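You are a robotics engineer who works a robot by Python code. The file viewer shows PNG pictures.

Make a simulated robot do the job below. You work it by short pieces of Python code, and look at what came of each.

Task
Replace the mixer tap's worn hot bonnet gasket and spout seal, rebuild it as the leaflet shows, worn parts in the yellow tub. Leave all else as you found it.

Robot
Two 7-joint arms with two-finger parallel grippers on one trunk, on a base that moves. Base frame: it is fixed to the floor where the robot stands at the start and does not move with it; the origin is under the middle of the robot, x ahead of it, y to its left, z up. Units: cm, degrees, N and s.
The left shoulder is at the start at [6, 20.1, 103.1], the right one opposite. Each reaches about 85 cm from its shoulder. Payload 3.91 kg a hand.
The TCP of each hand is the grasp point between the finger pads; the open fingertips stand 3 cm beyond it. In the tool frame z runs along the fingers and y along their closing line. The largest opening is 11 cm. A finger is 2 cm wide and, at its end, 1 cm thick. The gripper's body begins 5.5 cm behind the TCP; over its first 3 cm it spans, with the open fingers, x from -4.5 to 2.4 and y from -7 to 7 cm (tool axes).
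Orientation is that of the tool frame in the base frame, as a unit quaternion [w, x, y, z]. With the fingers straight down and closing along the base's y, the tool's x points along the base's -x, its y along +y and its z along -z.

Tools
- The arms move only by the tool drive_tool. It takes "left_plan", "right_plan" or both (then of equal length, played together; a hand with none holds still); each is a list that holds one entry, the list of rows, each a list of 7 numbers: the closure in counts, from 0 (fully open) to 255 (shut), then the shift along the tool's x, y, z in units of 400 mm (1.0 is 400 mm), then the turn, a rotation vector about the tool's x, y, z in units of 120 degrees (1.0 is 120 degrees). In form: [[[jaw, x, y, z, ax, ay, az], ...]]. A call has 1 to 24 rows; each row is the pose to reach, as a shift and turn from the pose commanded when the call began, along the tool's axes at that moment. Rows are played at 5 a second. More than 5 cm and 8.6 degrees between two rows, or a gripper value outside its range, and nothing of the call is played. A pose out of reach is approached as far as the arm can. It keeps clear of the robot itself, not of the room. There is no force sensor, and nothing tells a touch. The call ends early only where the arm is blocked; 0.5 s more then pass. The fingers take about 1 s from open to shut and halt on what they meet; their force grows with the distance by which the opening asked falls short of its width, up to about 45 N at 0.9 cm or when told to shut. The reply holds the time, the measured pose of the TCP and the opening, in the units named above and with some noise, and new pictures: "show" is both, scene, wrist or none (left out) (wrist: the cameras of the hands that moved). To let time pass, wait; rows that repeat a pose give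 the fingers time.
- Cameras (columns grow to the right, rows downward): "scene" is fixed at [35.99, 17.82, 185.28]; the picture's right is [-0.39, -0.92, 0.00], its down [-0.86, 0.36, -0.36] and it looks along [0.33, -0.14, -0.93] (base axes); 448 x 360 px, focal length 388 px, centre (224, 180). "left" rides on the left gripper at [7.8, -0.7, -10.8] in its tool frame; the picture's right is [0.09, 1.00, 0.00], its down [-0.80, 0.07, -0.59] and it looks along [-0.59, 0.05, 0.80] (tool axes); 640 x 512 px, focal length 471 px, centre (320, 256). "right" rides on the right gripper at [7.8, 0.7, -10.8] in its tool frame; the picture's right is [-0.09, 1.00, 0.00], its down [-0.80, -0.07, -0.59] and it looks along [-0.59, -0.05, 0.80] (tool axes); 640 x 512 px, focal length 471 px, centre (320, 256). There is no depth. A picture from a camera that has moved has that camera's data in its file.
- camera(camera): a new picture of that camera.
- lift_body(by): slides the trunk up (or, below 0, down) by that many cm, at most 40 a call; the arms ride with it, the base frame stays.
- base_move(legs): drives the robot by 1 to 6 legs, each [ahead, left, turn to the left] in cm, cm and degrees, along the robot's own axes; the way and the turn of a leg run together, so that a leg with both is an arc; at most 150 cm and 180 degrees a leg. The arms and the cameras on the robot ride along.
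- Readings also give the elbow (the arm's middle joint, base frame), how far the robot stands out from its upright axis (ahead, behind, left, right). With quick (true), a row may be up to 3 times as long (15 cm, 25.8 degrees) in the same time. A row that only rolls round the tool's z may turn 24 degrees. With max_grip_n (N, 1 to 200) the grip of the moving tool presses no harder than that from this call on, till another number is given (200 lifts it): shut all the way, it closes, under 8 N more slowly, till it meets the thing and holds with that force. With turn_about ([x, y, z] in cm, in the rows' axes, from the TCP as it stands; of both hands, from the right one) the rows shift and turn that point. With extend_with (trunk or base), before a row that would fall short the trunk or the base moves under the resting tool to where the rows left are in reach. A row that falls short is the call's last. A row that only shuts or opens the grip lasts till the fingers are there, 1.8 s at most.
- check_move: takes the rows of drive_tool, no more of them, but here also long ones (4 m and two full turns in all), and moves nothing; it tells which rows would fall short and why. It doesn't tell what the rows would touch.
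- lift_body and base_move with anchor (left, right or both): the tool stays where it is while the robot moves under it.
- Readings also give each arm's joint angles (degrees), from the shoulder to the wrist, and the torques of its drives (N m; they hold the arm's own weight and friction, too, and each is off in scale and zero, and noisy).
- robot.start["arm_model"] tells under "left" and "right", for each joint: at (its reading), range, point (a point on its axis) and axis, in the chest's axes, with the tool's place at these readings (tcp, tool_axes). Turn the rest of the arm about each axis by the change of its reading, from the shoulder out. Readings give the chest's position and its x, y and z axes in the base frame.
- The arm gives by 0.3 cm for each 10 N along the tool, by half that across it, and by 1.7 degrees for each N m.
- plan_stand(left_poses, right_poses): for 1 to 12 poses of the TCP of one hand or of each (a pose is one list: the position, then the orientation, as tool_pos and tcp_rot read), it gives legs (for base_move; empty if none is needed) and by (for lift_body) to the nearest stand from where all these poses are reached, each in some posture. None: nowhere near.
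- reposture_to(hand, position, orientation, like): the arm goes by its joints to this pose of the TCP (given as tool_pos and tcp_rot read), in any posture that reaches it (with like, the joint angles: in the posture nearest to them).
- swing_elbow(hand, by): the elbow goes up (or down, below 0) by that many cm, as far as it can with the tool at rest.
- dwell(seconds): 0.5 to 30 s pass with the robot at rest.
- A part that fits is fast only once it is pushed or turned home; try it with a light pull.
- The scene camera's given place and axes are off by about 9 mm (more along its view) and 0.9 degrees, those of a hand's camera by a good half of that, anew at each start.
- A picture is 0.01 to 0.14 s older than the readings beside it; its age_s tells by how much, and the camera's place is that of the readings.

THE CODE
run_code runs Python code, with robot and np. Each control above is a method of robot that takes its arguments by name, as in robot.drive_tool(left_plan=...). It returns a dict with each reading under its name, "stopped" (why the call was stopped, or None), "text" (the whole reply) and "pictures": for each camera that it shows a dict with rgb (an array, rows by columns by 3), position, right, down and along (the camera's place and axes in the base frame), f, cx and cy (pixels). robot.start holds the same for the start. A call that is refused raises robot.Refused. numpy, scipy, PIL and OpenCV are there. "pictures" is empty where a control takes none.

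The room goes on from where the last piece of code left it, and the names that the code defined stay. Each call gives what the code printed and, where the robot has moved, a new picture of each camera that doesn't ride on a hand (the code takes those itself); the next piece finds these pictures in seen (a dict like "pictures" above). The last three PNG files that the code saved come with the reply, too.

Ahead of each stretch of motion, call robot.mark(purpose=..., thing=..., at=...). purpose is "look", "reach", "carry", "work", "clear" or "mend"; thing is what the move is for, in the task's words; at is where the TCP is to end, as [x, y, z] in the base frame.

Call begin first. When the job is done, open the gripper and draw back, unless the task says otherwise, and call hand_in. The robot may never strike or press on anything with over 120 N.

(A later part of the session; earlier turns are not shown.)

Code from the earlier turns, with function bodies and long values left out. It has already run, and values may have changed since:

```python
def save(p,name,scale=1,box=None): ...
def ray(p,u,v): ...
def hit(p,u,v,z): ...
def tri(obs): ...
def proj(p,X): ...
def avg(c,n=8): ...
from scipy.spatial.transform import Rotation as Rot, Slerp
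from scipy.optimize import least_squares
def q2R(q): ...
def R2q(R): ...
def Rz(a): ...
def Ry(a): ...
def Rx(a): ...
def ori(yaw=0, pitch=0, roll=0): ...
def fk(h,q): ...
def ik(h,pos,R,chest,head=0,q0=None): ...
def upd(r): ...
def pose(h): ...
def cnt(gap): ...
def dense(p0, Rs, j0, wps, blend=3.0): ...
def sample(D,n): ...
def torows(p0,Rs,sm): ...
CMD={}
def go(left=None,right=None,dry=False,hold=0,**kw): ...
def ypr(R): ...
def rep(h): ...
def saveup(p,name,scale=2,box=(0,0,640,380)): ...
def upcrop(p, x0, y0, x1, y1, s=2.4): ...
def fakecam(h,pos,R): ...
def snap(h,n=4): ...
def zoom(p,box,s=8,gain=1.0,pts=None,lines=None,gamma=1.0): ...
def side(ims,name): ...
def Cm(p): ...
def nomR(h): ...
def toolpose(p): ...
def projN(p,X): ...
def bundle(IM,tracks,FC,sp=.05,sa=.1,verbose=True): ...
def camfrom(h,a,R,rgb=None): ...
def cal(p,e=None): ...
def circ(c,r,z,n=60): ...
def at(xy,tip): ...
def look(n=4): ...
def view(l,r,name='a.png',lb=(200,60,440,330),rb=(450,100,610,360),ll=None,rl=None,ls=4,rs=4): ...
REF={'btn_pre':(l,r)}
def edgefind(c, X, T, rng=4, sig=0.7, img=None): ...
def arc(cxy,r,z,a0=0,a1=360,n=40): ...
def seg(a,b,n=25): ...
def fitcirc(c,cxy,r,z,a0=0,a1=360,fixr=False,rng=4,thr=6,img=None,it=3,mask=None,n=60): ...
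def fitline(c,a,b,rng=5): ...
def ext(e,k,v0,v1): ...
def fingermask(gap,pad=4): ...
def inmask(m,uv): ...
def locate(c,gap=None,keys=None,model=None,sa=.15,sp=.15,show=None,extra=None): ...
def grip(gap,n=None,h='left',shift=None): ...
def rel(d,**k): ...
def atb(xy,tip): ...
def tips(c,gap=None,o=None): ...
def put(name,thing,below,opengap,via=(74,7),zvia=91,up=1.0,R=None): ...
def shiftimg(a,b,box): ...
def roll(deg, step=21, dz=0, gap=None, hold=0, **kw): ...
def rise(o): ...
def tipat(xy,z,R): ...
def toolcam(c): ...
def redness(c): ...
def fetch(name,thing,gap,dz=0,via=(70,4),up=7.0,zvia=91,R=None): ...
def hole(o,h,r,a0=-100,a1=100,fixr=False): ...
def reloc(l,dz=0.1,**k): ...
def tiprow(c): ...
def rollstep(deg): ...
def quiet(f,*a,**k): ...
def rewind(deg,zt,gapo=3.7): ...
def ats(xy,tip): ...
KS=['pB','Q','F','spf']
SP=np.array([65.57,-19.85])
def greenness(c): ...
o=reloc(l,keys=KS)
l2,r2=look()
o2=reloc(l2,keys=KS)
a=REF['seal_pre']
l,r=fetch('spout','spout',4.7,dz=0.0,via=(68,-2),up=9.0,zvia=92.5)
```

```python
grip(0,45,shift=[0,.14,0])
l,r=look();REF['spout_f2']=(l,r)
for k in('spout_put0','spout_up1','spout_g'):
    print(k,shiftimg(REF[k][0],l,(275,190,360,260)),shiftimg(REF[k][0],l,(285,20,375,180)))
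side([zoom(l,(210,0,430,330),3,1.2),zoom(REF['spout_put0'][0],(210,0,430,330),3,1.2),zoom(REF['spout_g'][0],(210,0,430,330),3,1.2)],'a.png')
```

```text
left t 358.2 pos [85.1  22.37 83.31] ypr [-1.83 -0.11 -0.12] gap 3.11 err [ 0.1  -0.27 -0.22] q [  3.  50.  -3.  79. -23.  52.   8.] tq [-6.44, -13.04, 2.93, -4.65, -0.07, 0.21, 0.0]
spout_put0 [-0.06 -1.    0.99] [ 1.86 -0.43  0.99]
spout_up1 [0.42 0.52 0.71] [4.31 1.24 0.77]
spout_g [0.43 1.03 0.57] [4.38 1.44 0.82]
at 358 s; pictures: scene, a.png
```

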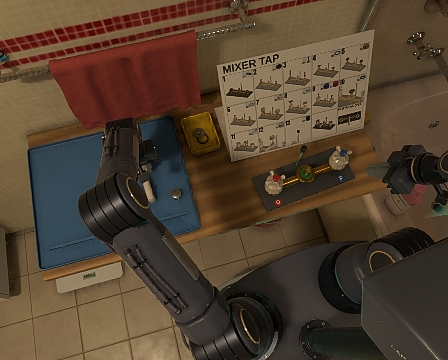

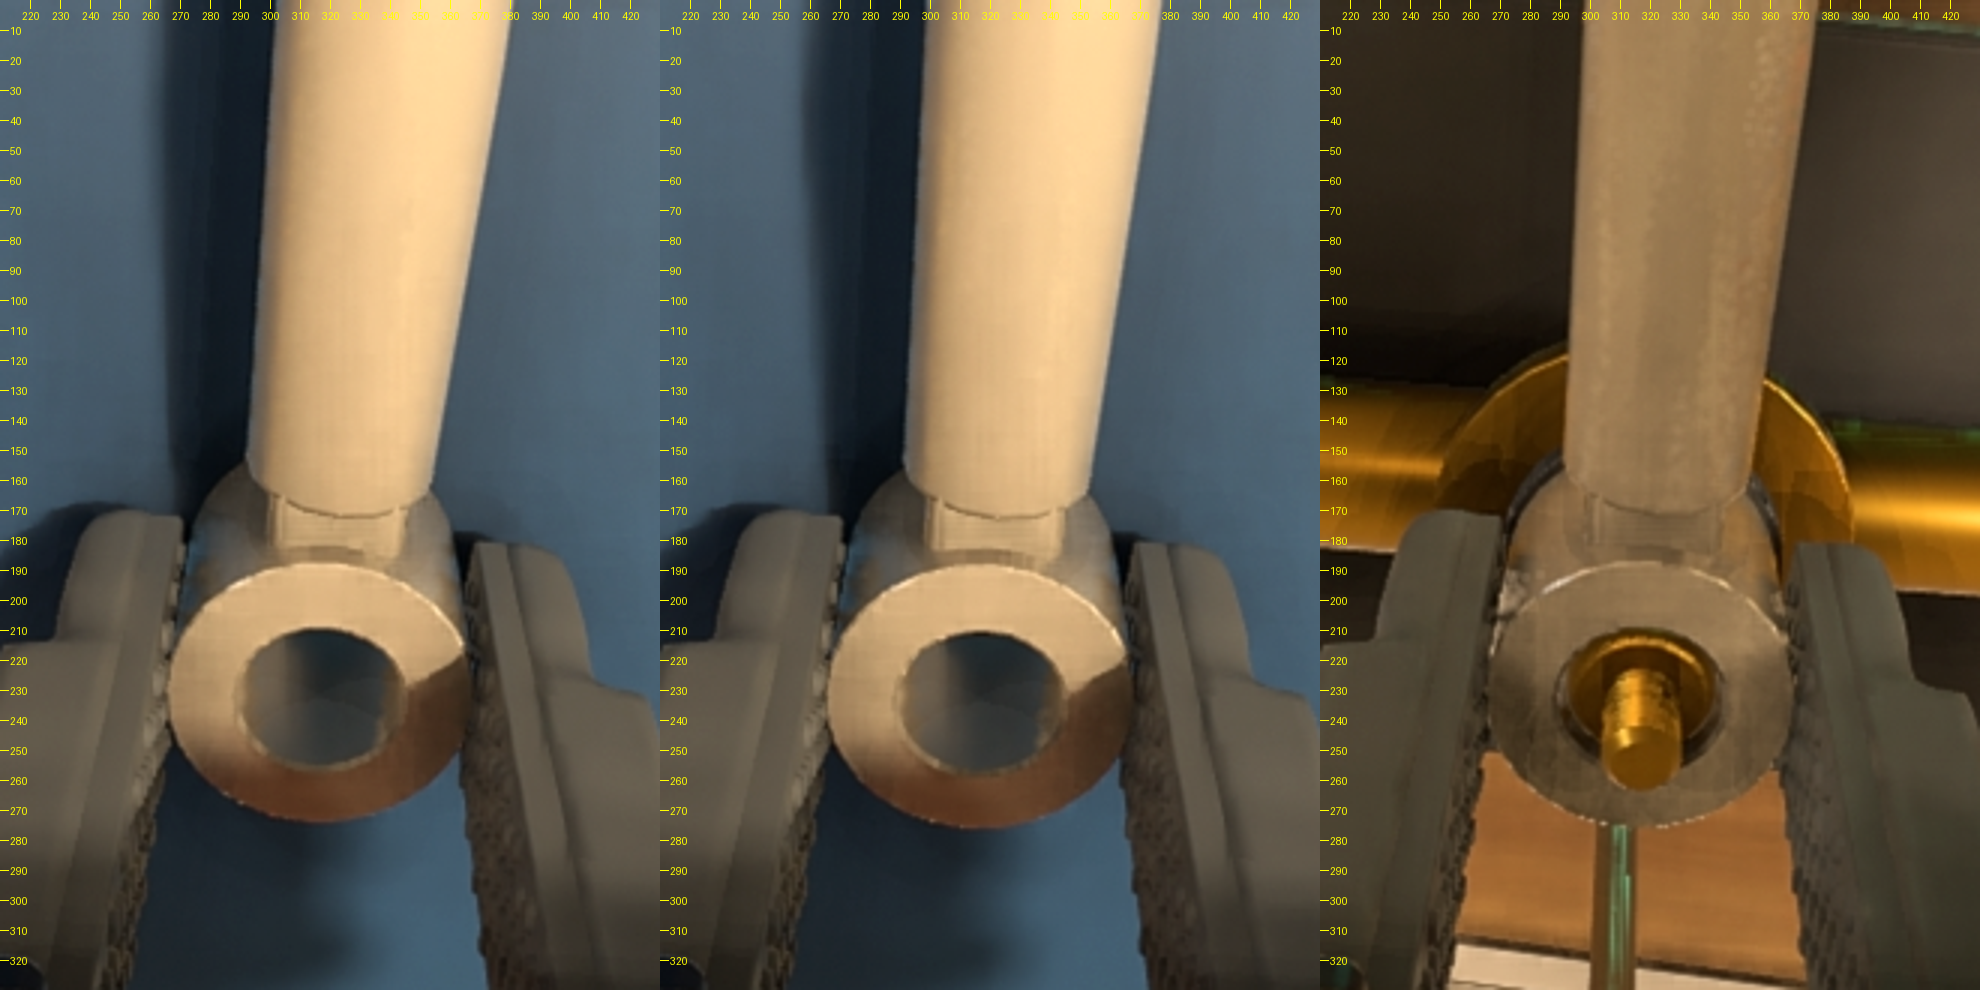

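```python
robot.mark(purpose='carry',thing='spout',at=[65.56,-19.87,87.77])
RS=ori(-0.3)
go([rel([0,0,6],v=2.6,b=3),dict(p=at((77,10),92.6),b=6,v=3.8),dict(p=at((67.5,-6),93.0),b=5,v=3.8),dict(p=ats(SP,92.8),R=RS,b=2.0,v=3.2),dict(p=ats(SP,90.2),v=1.8,b=0),dict(p=ats(SP,89.0),v=.9)])
l,r=look();o=reloc(l,keys=KS);REF['spout_over']=(o,r)
for k in('spout_f2','spout_up1','spout_g'):
    print(k,shiftimg(REF[k][0],l,(275,190,360,260)),shiftimg(REF[k][0],l,(285,20,375,180)))
view(o,r,'a.png',lb=(220,60,420,300),rb=(350,90,470,230),ls=4,rs=7,ll=[projN(o,arc(SP,2.6,83.5)[0])])
```

```text
left t 362.9 pos [ 65.58 -19.89  91.86] ypr [-0.34 -0.    0.  ] gap 3.11 err [ 0.01 -0.19 -0.11] q [-49.  56.   4.  81. -18.  60.  63.] tq [-4.53, -13.84, 2.96, -5.95, -0.01, 0.11, 0.02]
loc [ 65.71 -19.9   92.08] d [ 0.12 -0.01  0.13  0.21  0.22  0.13] inl 71 of 88 sd [0.02 0.02 0.01]
spout_f2 [ 0.62 -2.74  0.56] [-2. -8. -1.]
spout_up1 [ 0.19 -0.03  0.81] [ 4. -8. -1.]
spout_g [0.09 0.03 0.54] [ 4. -8. -1.]
at 363 s; pictures: scene, a.png
```

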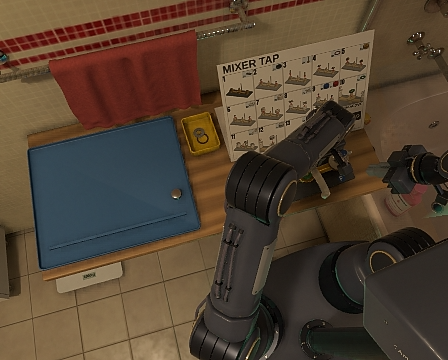

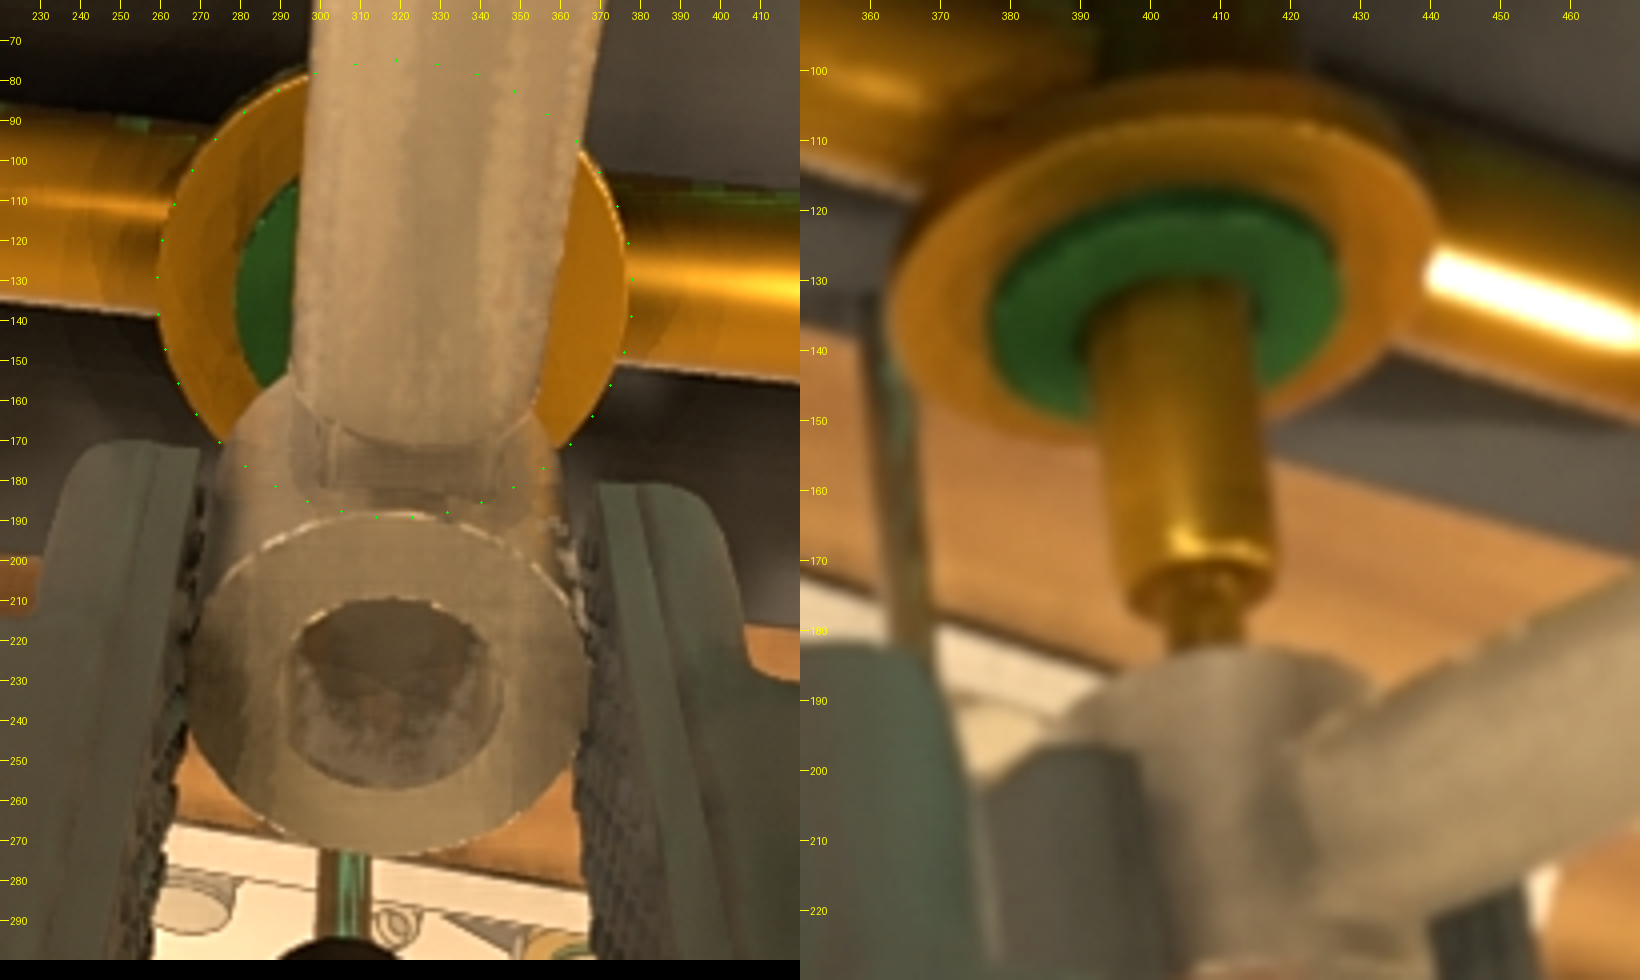

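```python
def fittop(c,r=1.6,ri=.86,x0=(0,0,2.15,0)):
    tc=toolcam(c);x=np.array(x0,float)
    def pts(x):
        R=Rot.from_euler('y',x[3],degrees=True).as_matrix();Xs=[];Ts=[]
        for rr,a0,a1 in((r,110,250),(r,-65,65)):
            X,T=arc((0,0),rr,0,a0,a1,50);Xs.append(X@R.T+x[:3]);Ts.append(T@R.T)
        return np.vstack(Xs),np.vstack(Ts)
    for rng in(4,2.5,2):
        X,T=pts(x);uv,nn,g=edgefind(tc,X,T,rng);m=g>5
        s=least_squares(lambda y:(((projN(tc,pts(y)[0])-uv)*nn).sum(1))[m],x,loss='cauchy',f_scale=.4);x=s.x
    return x,round(float(np.median(abs(s.fun))),2),int(m.sum())
for k in('spout_g','spout_up1','spout_put0','spout_put','spout_f2','spout_over'):
    print(k,fittop(REF[k][0]))
side([zoom(o,(250,130,390,290),6,1.5),zoom(REF['spout_up1'][0],(250,130,390,290),6,1.5)],'a.png')
side([zoom(r,(350,130,640,330),3,1.3),zoom(REF['spout_up1'][1],(350,80,640,280),3,1.3)],'b.png')
```

```text
spout_g (array([-0.05,  0.01,  2.04, -1.61]), 0.21, 91)
spout_up1 (array([ 0.05,  0.02,  1.9 , -4.24]), 0.37, 93)
spout_put0 (array([ 0.06,  0.  ,  1.95, -2.6 ]), 0.17, 100)
spout_put (array([-0.01,  0.09,  2.09, -0.22]), 0.15, 97)
spout_f2 (array([ 0.08,  0.  ,  1.84, -1.37]), 0.19, 100)
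spout_over (array([ 0.14,  0.02,  1.74, -2.24]), 0.41, 85)
at 363 s; pictures: a.png, b.png
```

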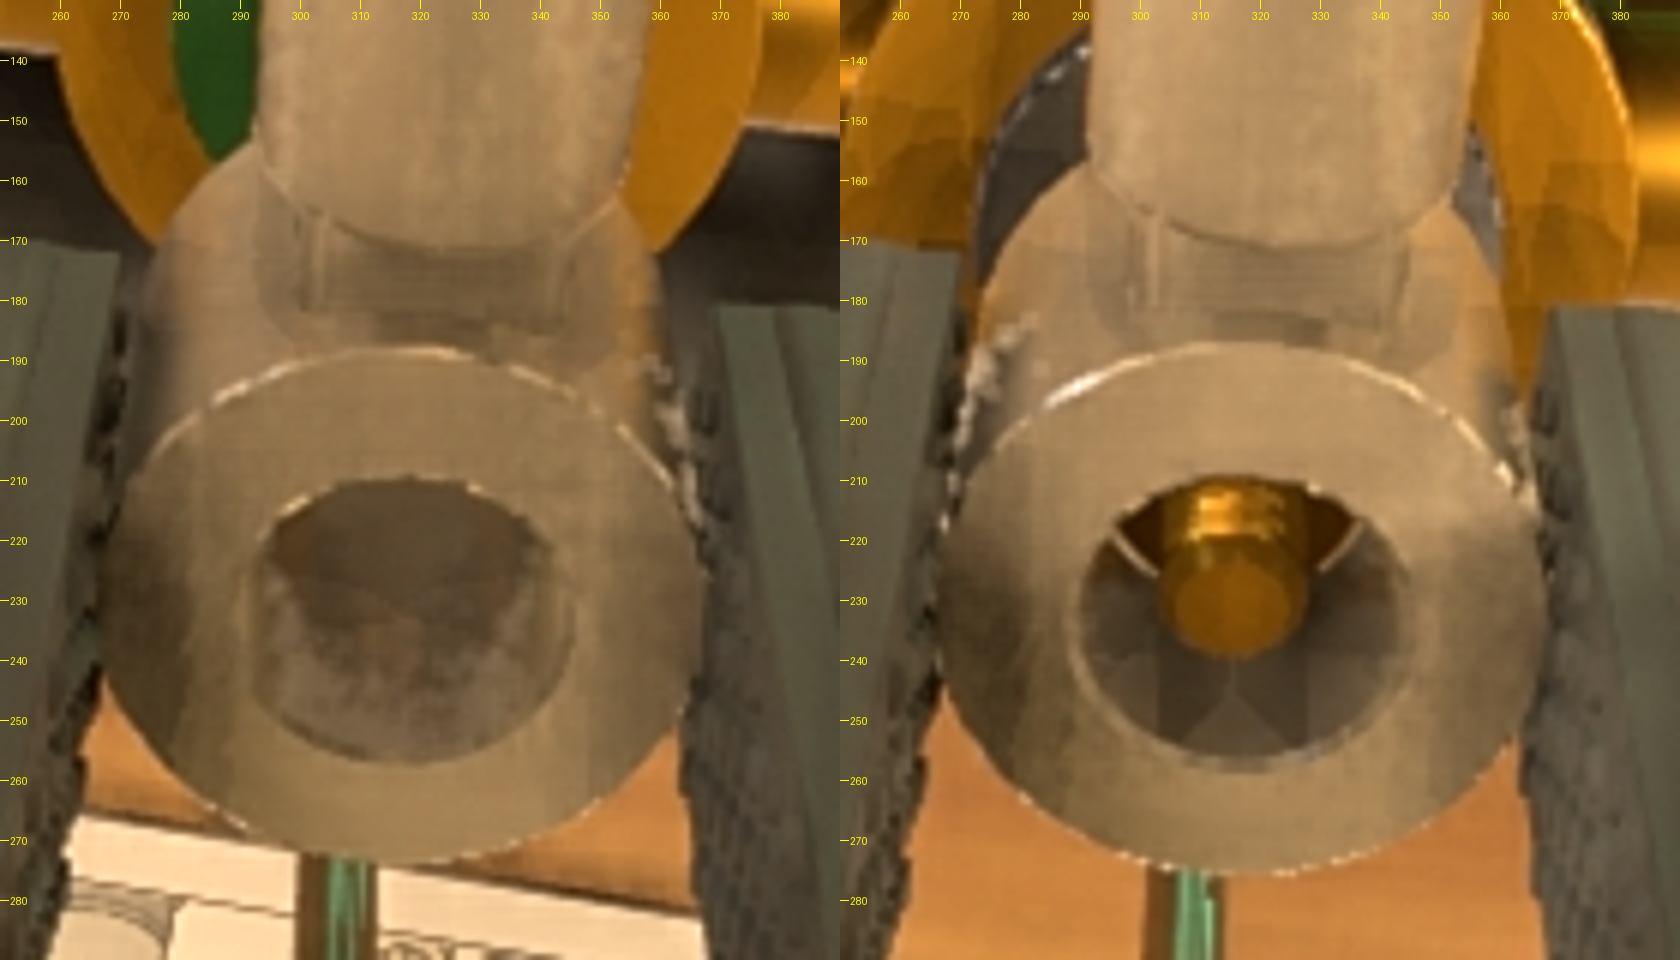

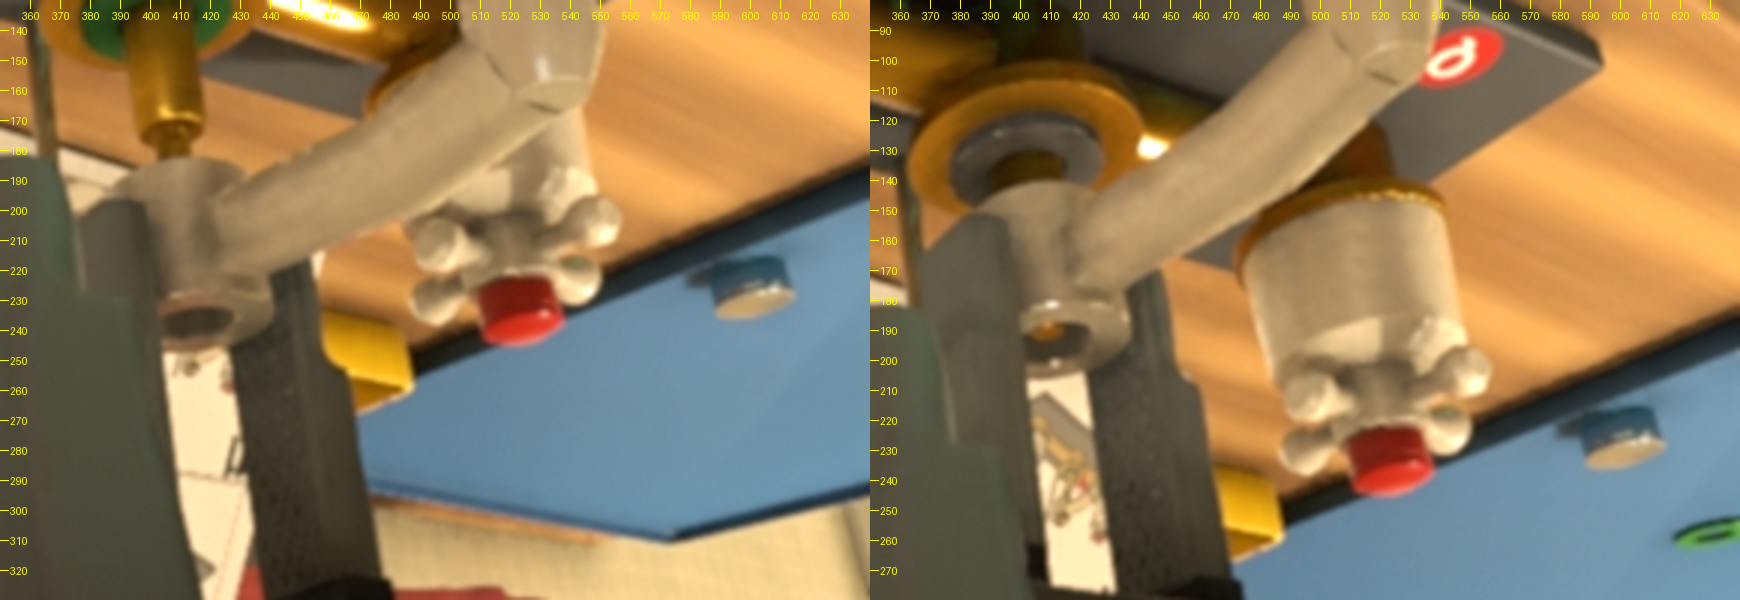

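```python
def fithub(c,r=1.585,H=2.85,x0=(0,0,2.1,0),fixz=None,bot=((125,150),(-150,-125))):
    tc=toolcam(c);x=np.array(x0,float)
    def pts(x):
        R=Rot.from_euler('y',x[3],degrees=True).as_matrix();Xs=[];Ts=[]
        for rr,z,a0,a1,n in[(r,0,115,245,50),(r,0,-65,65,50)]+[(r,-H,a,b,20) for a,b in bot]:
            X,T=arc((0,0),rr,z,a0,a1,n);Xs.append(X@R.T+x[:3]);Ts.append(T@R.T)
        return np.vstack(Xs),np.vstack(Ts)
    for rng in(4,2.5,2):
        X,T=pts(x);uv,nn,g=edgefind(tc,X,T,rng);m=g>5
        s=least_squares(lambda y:(((projN(tc,pts(y)[0])-uv)*nn).sum(1))[m],x,loss='cauchy',f_scale=.4);x=s.x
    b=Rot.from_euler('y',x[3],degrees=True).apply([0,0,-H])+x[:3]
    return x,b,round(float(np.median(abs(s.fun))),2),int(m.sum()),projN(tc,pts(x)[0])
ims=[]
for k in('spout_g','spout_up1','spout_f2','spout_over'):
    f=fithub(REF[k][0]);print(k,f[:4]);ims.append(zoom(REF[k][0],(260,140,375,285),4,1.5,lines=[f[4]]))
side(ims,'a.png')
```

```text
spout_g (array([-0.11, -0.  ,  2.13, -1.88]), array([-0.01, -0.  , -0.72]), 0.19, 119)
spout_up1 (array([-0.14,  0.  ,  2.19, -1.92]), array([-0.04,  0.  , -0.66]), 0.29, 120)
spout_f2 (array([-0.11, -0.01,  2.11,  0.19]), array([-0.11, -0.01, -0.74]), 0.28, 123)
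spout_over (array([-0.1 , -0.  ,  2.09,  0.38]), array([-0.12, -0.  , -0.76]), 0.32, 104)
at 363 s; pictures: a.png
```

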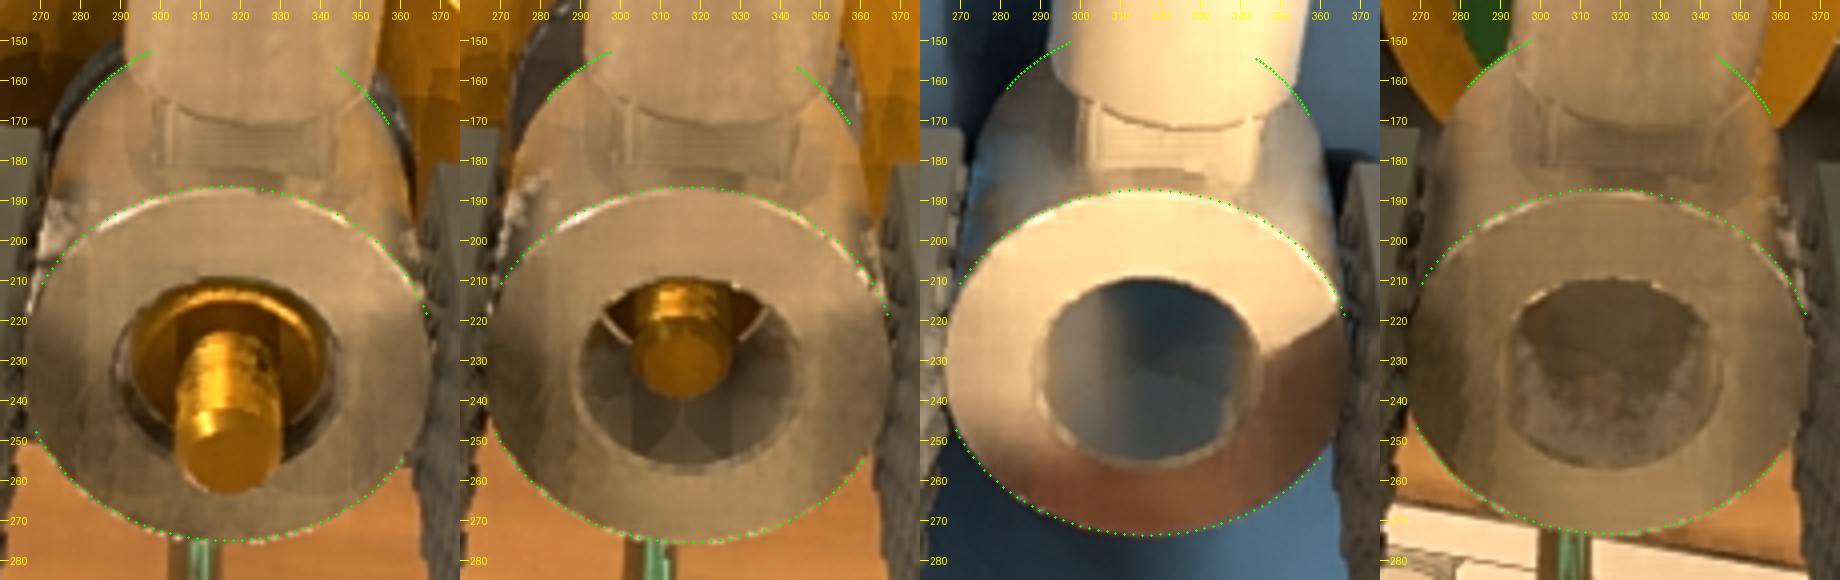

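```python
go([rel([0,0.01,-1.35],v=.6)])
l,r=look();o=reloc(l,keys=KS);REF['spout_over2']=(o,r)
print(fithub(o)[:4])
view(o,r,'a.png',lb=(240,80,400,290),rb=(350,90,470,230),ls=4,rs=6,ll=[projN(o,arc(SP,2.6,83.5)[0])])
```

```text
left t 364.0 pos [ 65.53 -19.78  90.55] ypr [-0.34 -0.11 -0.  ] gap 3.11 err [-0.04 -0.09 -0.07] q [-48.  58.   5.  82. -19.  58.  64.] tq [-4.78, -13.29, 2.91, -6.36, -0.01, 0.08, 0.03]
loc [ 65.59 -19.78  90.72] d [0.06 0.01 0.07 0.13 0.27 0.04] inl 73 of 85 sd [0.01 0.02 0.01]
(array([-0.09, -0.  ,  2.08,  0.39]), array([-0.11, -0.  , -0.77]), 0.28, 112)
at 364 s; pictures: scene, a.png
```

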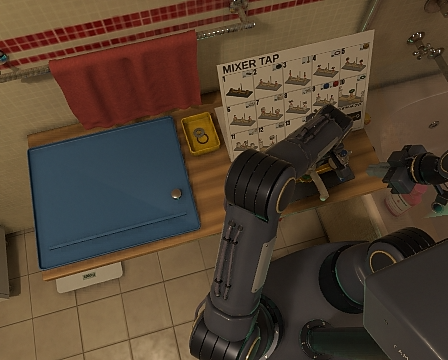

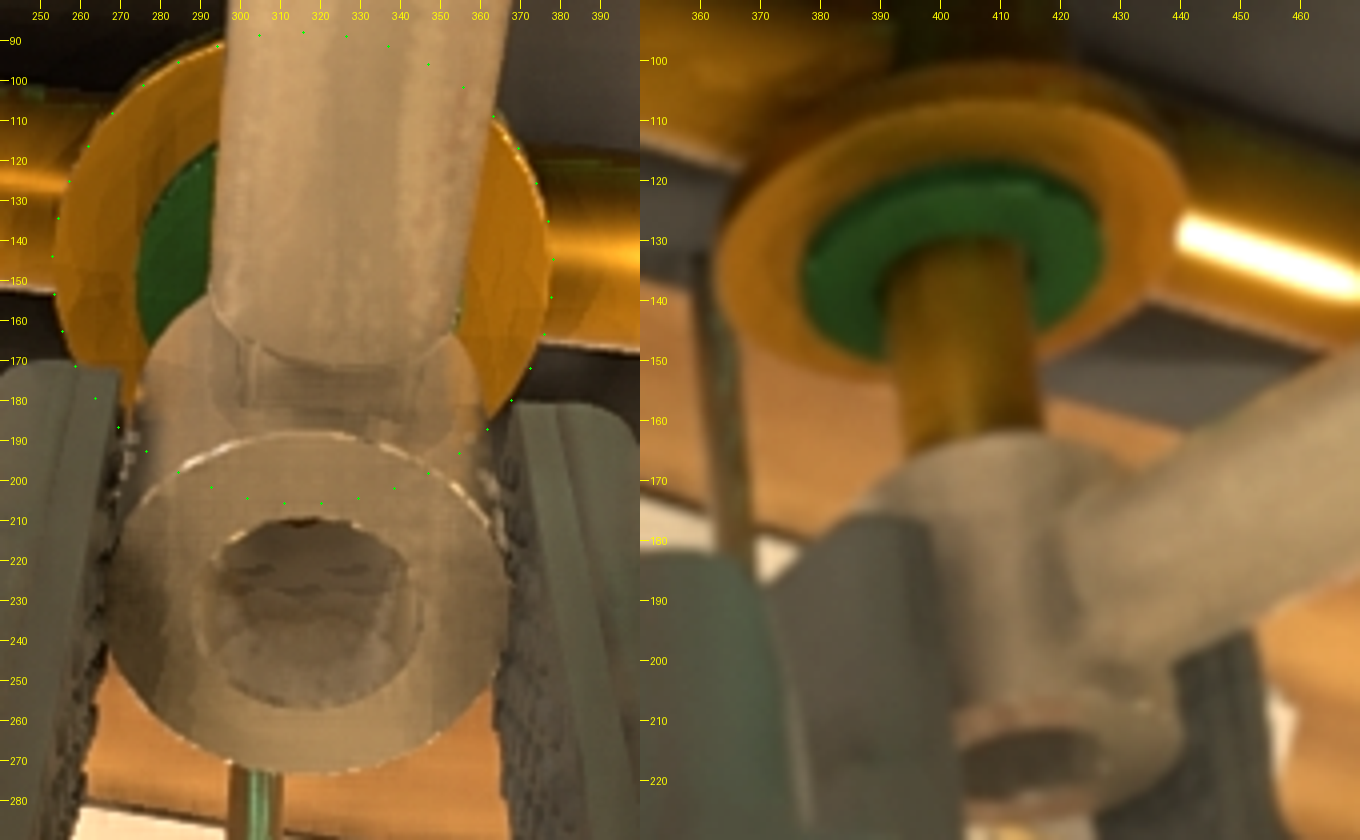

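```python
go([rel([0.05,-0.05,-0.12],v=.4,b=0),rel([0.05,-0.05,-0.9],v=.35)])
l,r=look();o=reloc(l,keys=KS);REF['spout_on']=(o,r)
print(fithub(o)[:4],CMD['left'][0])
view(o,r,'a.png',lb=(240,80,400,290),rb=(350,90,470,230),ls=4,rs=6,ll=[projN(o,arc(SP,2.6,83.5)[0])])
```

```text
left t 365.1 pos [ 65.63 -20.01  89.62] ypr [-0.34 -0.11 -0.  ] gap 3.11 err [ 0.01 -0.27 -0.1 ] q [-48.  58.   4.  82. -19.  57.  64.] tq [-5.04, -13.16, 2.66, -6.44, -0.1, 0.12, 0.04]
loc [ 65.64 -19.85  89.86] d [0.07 0.08 0.11 0.16 0.3  0.07] inl 73 of 86 sd [0.01 0.01 0.01]
(array([-0.12, -0.01,  2.13,  0.23]), array([-0.13, -0.01, -0.72]), 0.26, 110) [ 65.62 -19.74  89.72]
at 365 s; pictures: scene, a.png
```

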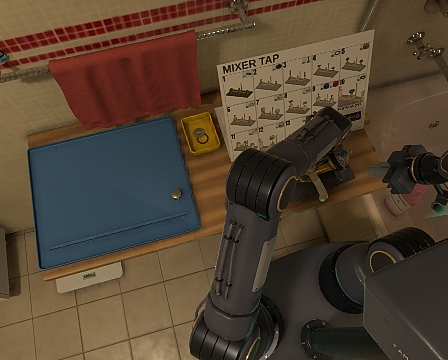

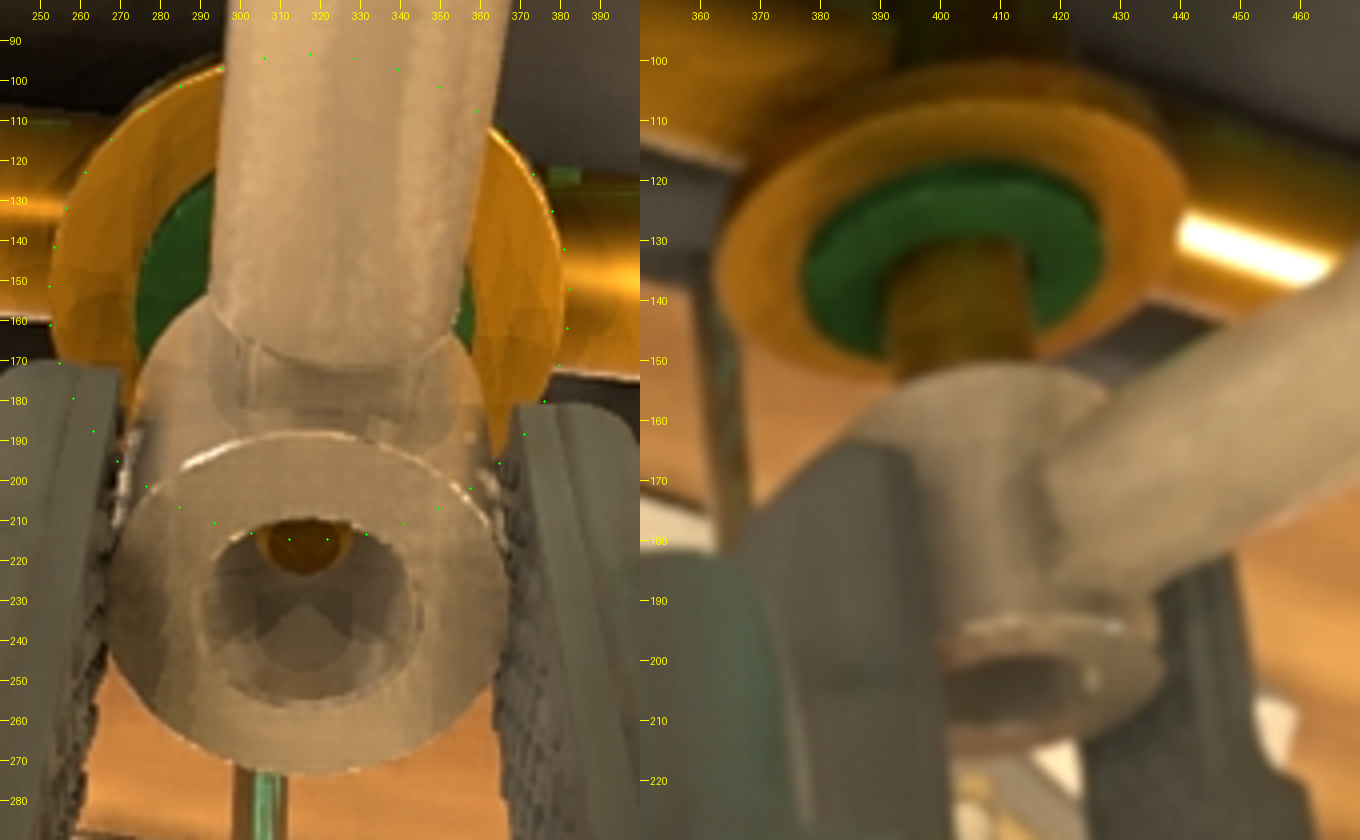

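```python
go([rel([0.02,0.02,-2.25],v=.55)])
l,r=look();o=reloc(l,keys=KS);REF['spout_dn']=(o,r)
print(fithub(o)[:4],CMD['left'][0])
a=REF['spout_g']
side([zoom(o,(240,80,400,290),4,1.5),zoom(a[0],(240,80,400,290),4,1.5)],'a.png')
side([zoom(r,(350,40,560,210),4,1.3),zoom(a[1],(350,40,560,210),4,1.3)],'b.png')
```

```text
left t 366.3 pos [ 65.62 -19.89  87.58] ypr [-0.34  0.   -0.11] gap 3.11 err [-0.02 -0.17  0.11] q [-48.  60.   4.  83. -20.  54.  64.] tq [-3.55, -11.71, 2.21, -5.03, -0.18, 0.08, -0.02]
loc [ 65.61 -19.81  87.81] d [0.04 0.02 0.15 0.03 0.21 0.04] inl 77 of 83 sd [0.01 0.01 0.01]
(array([-0.09, -0.01,  2.07,  0.43]), array([-0.11, -0.01, -0.78]), 0.22, 97) [ 65.64 -19.72  87.47]
at 366 s; pictures: scene, a.png, b.png
```

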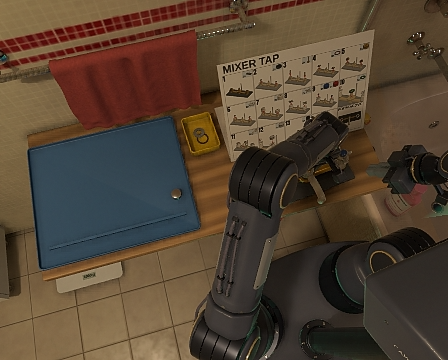

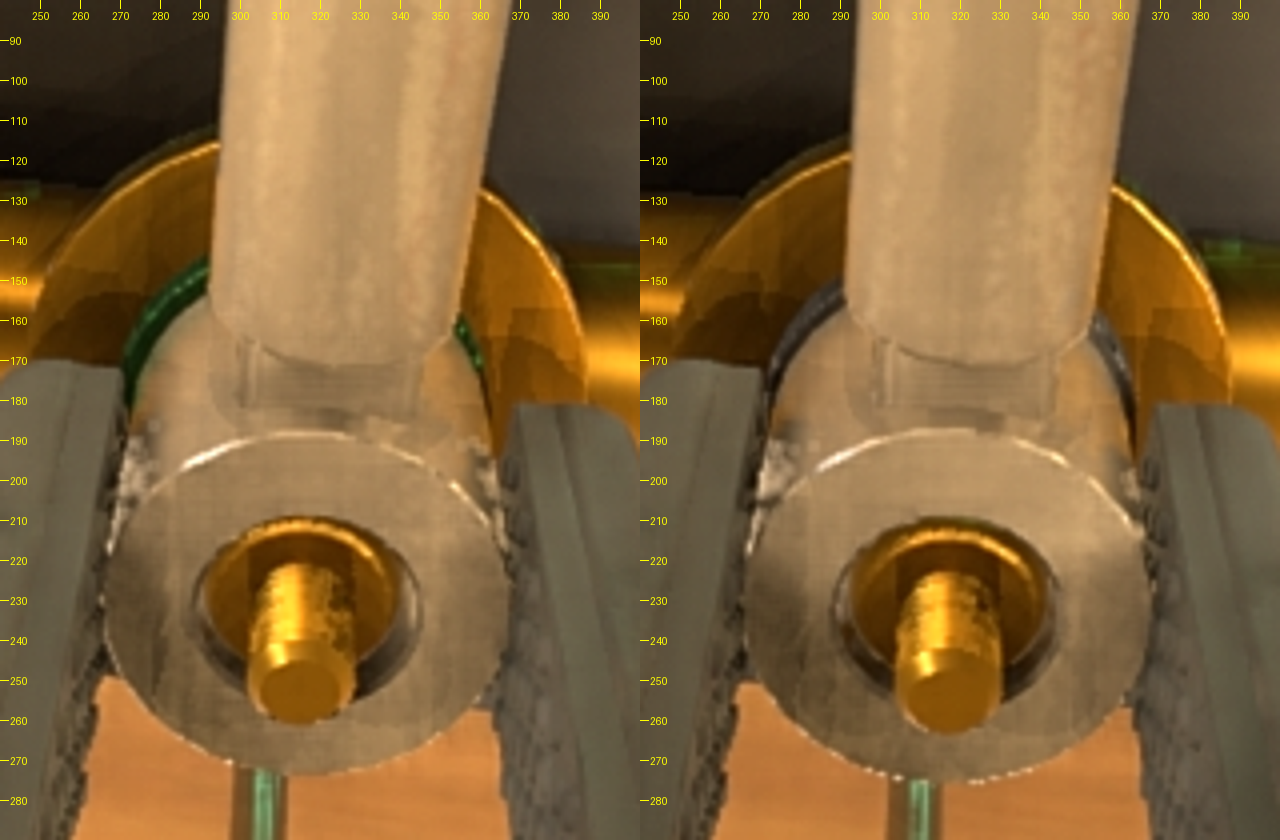

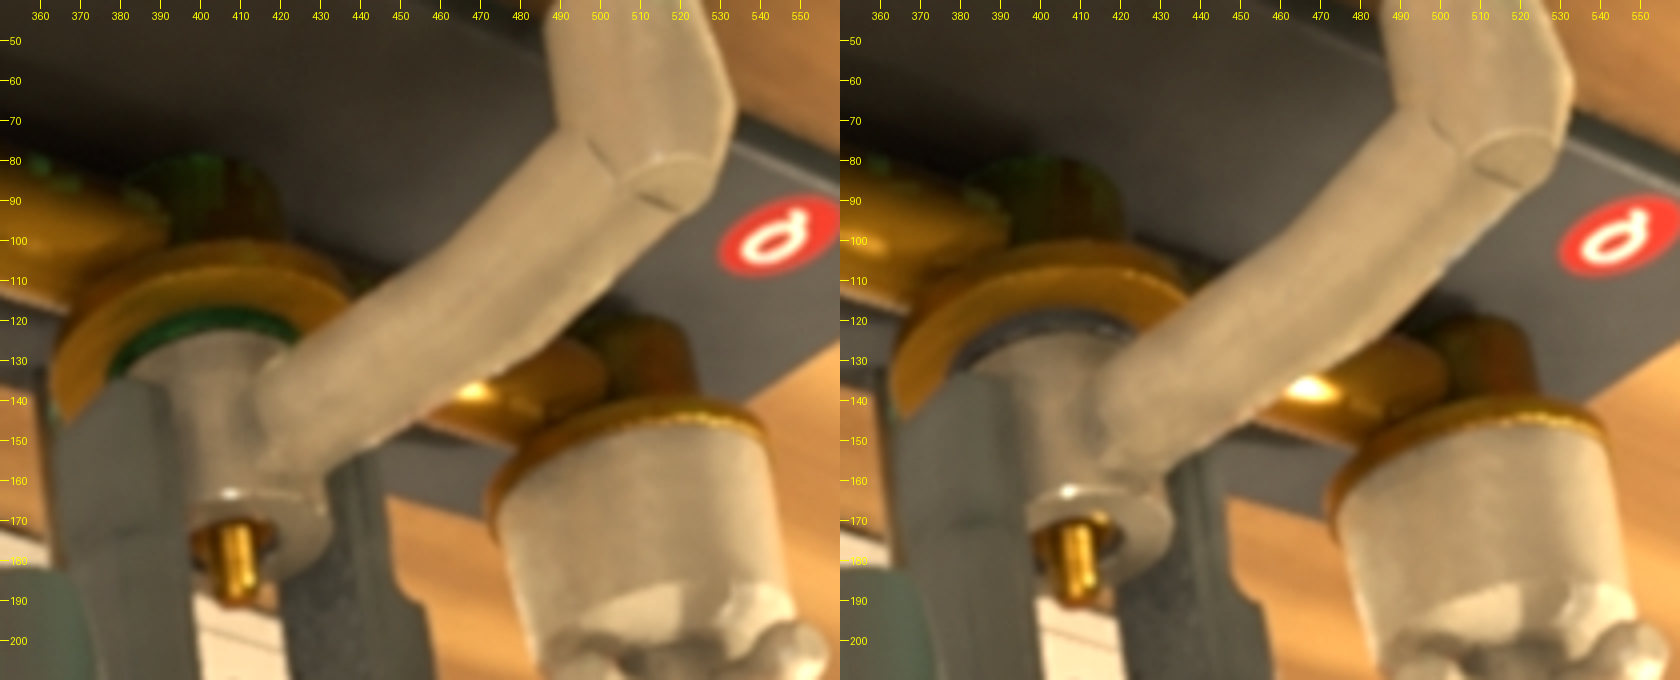

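```python
robot.mark(purpose='clear',thing='spout',at=at(SP,85))
grip(4.3,shift=[0,0,.15])
l,r=look();o=reloc(l,keys=KS);REF['spout_seated']=(o,r)
a=REF['spout_pre']
side([zoom(o,(240,80,400,290),4,1.5),zoom(a[0],(240,80,400,290),4,1.5)],'a.png')
side([zoom(r,(350,40,560,210),4,1.3),zoom(a[1],(350,40,560,210),4,1.3)],'b.png')
```

```text
left t 367.4 pos [ 65.83 -19.7   87.61] ypr [-0.34 -0.    0.  ] gap 4.29 err [ 0.19  0.02 -0.01] q [-48.  60.   4.  83. -20.  54.  64.] tq [-4.9, -13.63, 3.02, -4.83, -0.03, 0.08, 0.05]
loc [ 65.77 -19.8   87.72] d [-0.02 -0.05  0.07  0.03  0.14  0.03] inl 76 of 84 sd [0.01 0.01 0.01]
at 367 s; pictures: scene, a.png, b.png
```

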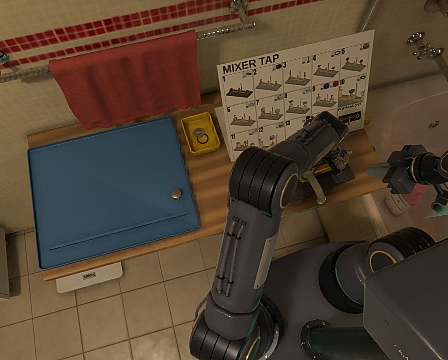

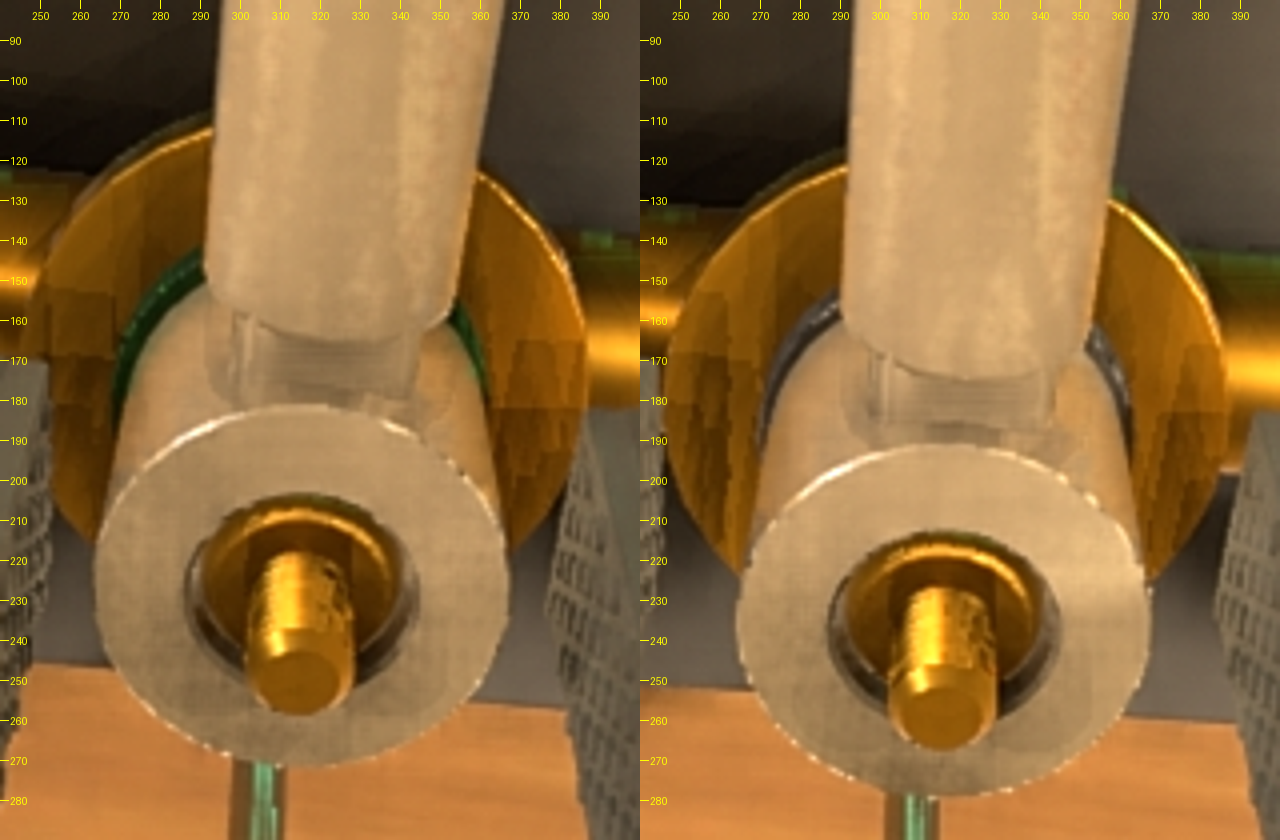

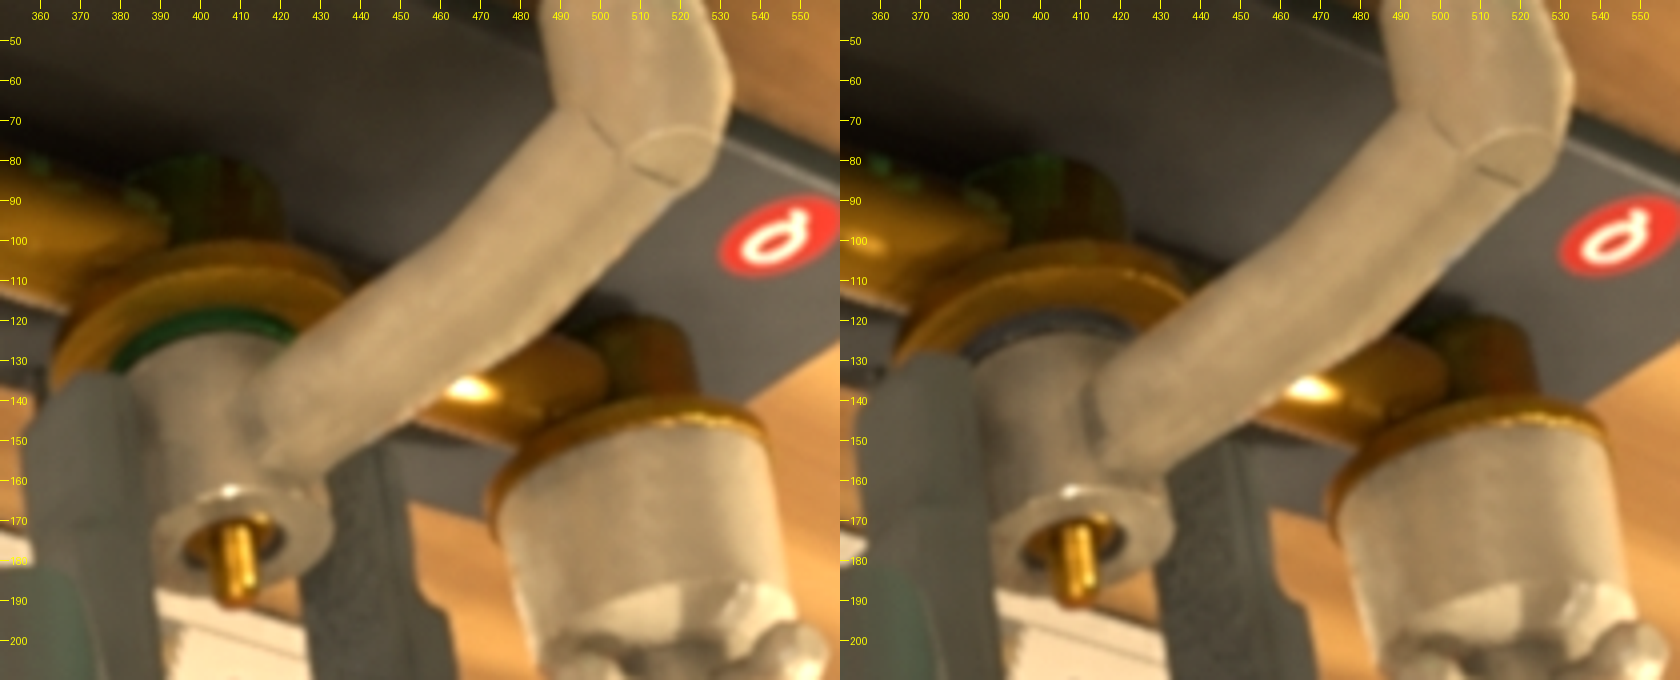

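```python
l,r=fetch('cap','spout cap',4.0,dz=0.15,via=(68,-3),up=7.8,zvia=92.3)
REF['cap_f']=(l,r)
for k in('cap_put0','cap_put','cap_up'):
    print(k,shiftimg(REF[k][0],l,(282,160,352,245)),REF[k][0].get('meas',[None])[0],l['meas'][0])
side([zoom(c,(240,130,400,280),3,1.3) for c in(l,REF['cap_put0'][0],REF['cap_put'][0],REF['cap_up'][0])],'a.png')
```

```text
left t 371.6 pos [75.2  15.99 83.26] ypr [-1.49  0.   -0.23] gap 4.0 err [ 0.2  -0.01 -0.01] q [ -7.  41.  -5. 104. -27.  39.  23.] tq [-5.79, -10.21, 3.52, -4.59, 0.04, 0.16, -0.03]
cap_put0 [-2.3  -3.95  0.92] [75.13 15.84 82.93] [75.13 15.82 83.16]
cap_put [-1.93 -6.61  0.97] [75.07 15.77 82.95] [75.13 15.82 83.16]
cap_up [-2.82 -3.84  0.  ] None [75.13 15.82 83.16]
at 372 s; pictures: scene, a.png
```

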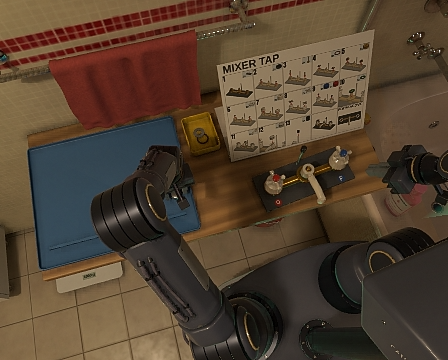

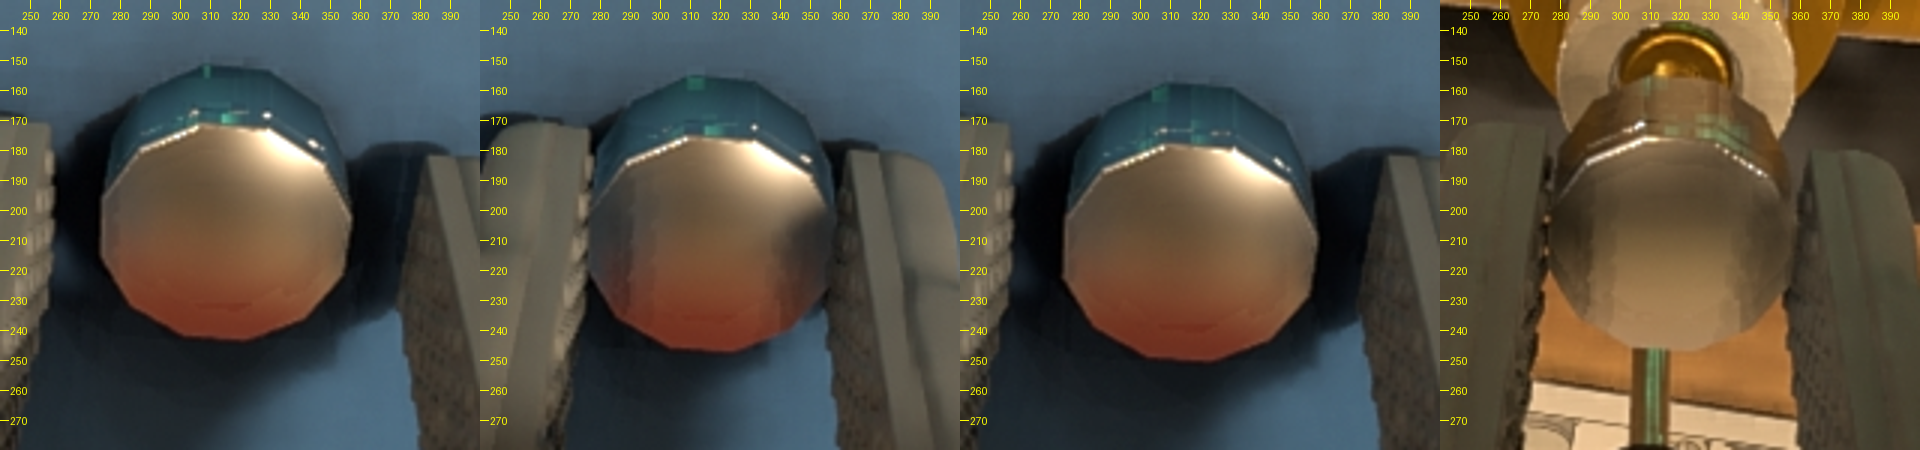

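```python
grip(0,40,shift=[-0.04,-0.05,-0.12])
l,r=look();REF['cap_f2']=(l,r)
def fitcap(c,R_=1.40,H=1.4,x0=(-.05,0,.85,0)):
    tc=toolcam(c);x=np.array(x0,float)
    def pts(x):
        Xs=[];Ts=[]
        for z,ks in((0,(4,5,6,7,8,10,11,0,1,2)),(-H,(4,5,6,7,8))):
            for k in ks:
                a=np.radians(30*k+x[3]);n=np.array([np.cos(a),np.sin(a),0]);t=np.array([-n[1],n[0],0])
                for s in np.linspace(-.26,.26,6):
                    Xs.append(x[:3]+[0,0,z]+n*R_*np.cos(np.radians(15))+t*s);Ts.append(t)
        return np.array(Xs),np.array(Ts)
    for rng in(5,2.5,2):
        X,T=pts(x);uv,nn,g=edgefind(tc,X,T,rng);m=g>5
        s=least_squares(lambda y:(((projN(tc,pts(y)[0])-uv)*nn).sum(1))[m],x,loss='cauchy',f_scale=.4);x=s.x
    return x,round(float(np.median(abs(s.fun))),2),int(m.sum()),projN(tc,pts(x)[0])
ims=[]
for k in('cap_f2','cap_put0','cap_up','cap_f'):
    f=fitcap(REF[k][0]);print(k,f[:3],shiftimg(REF[k][0],l,(282,160,352,245)));ims.append(zoom(REF[k][0],(260,140,375,260),4,1.3,lines=[f[3]]))
side(ims,'a.png')
```

```text
left t 372.9 pos [75.06 15.81 82.92] ypr [-1.49 -0.23 -0.12] gap 2.71 err [ 0.1  -0.14 -0.23] q [ -7.  41.  -5. 104. -27.  39.  24.] tq [-5.39, -11.04, 3.3, -4.55, 0.14, 0.21, -0.05]
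cap_f2 (array([-0.13, -0.02,  1.02, -0.  ]), 0.17, 86) [-0.01  0.    1.  ]
cap_put0 (array([-0.12, -0.02,  0.94,  0.25]), 0.18, 87) [-0.02  0.93  0.99]
cap_up (array([-0.1 , -0.01,  0.88,  0.48]), 0.23, 87) [-0.43  1.08  0.11]
cap_f (array([-0.2 , -0.09,  0.82,  0.03]), 0.14, 87) [2.13 4.87 0.91]
at 373 s; pictures: scene, a.png
```

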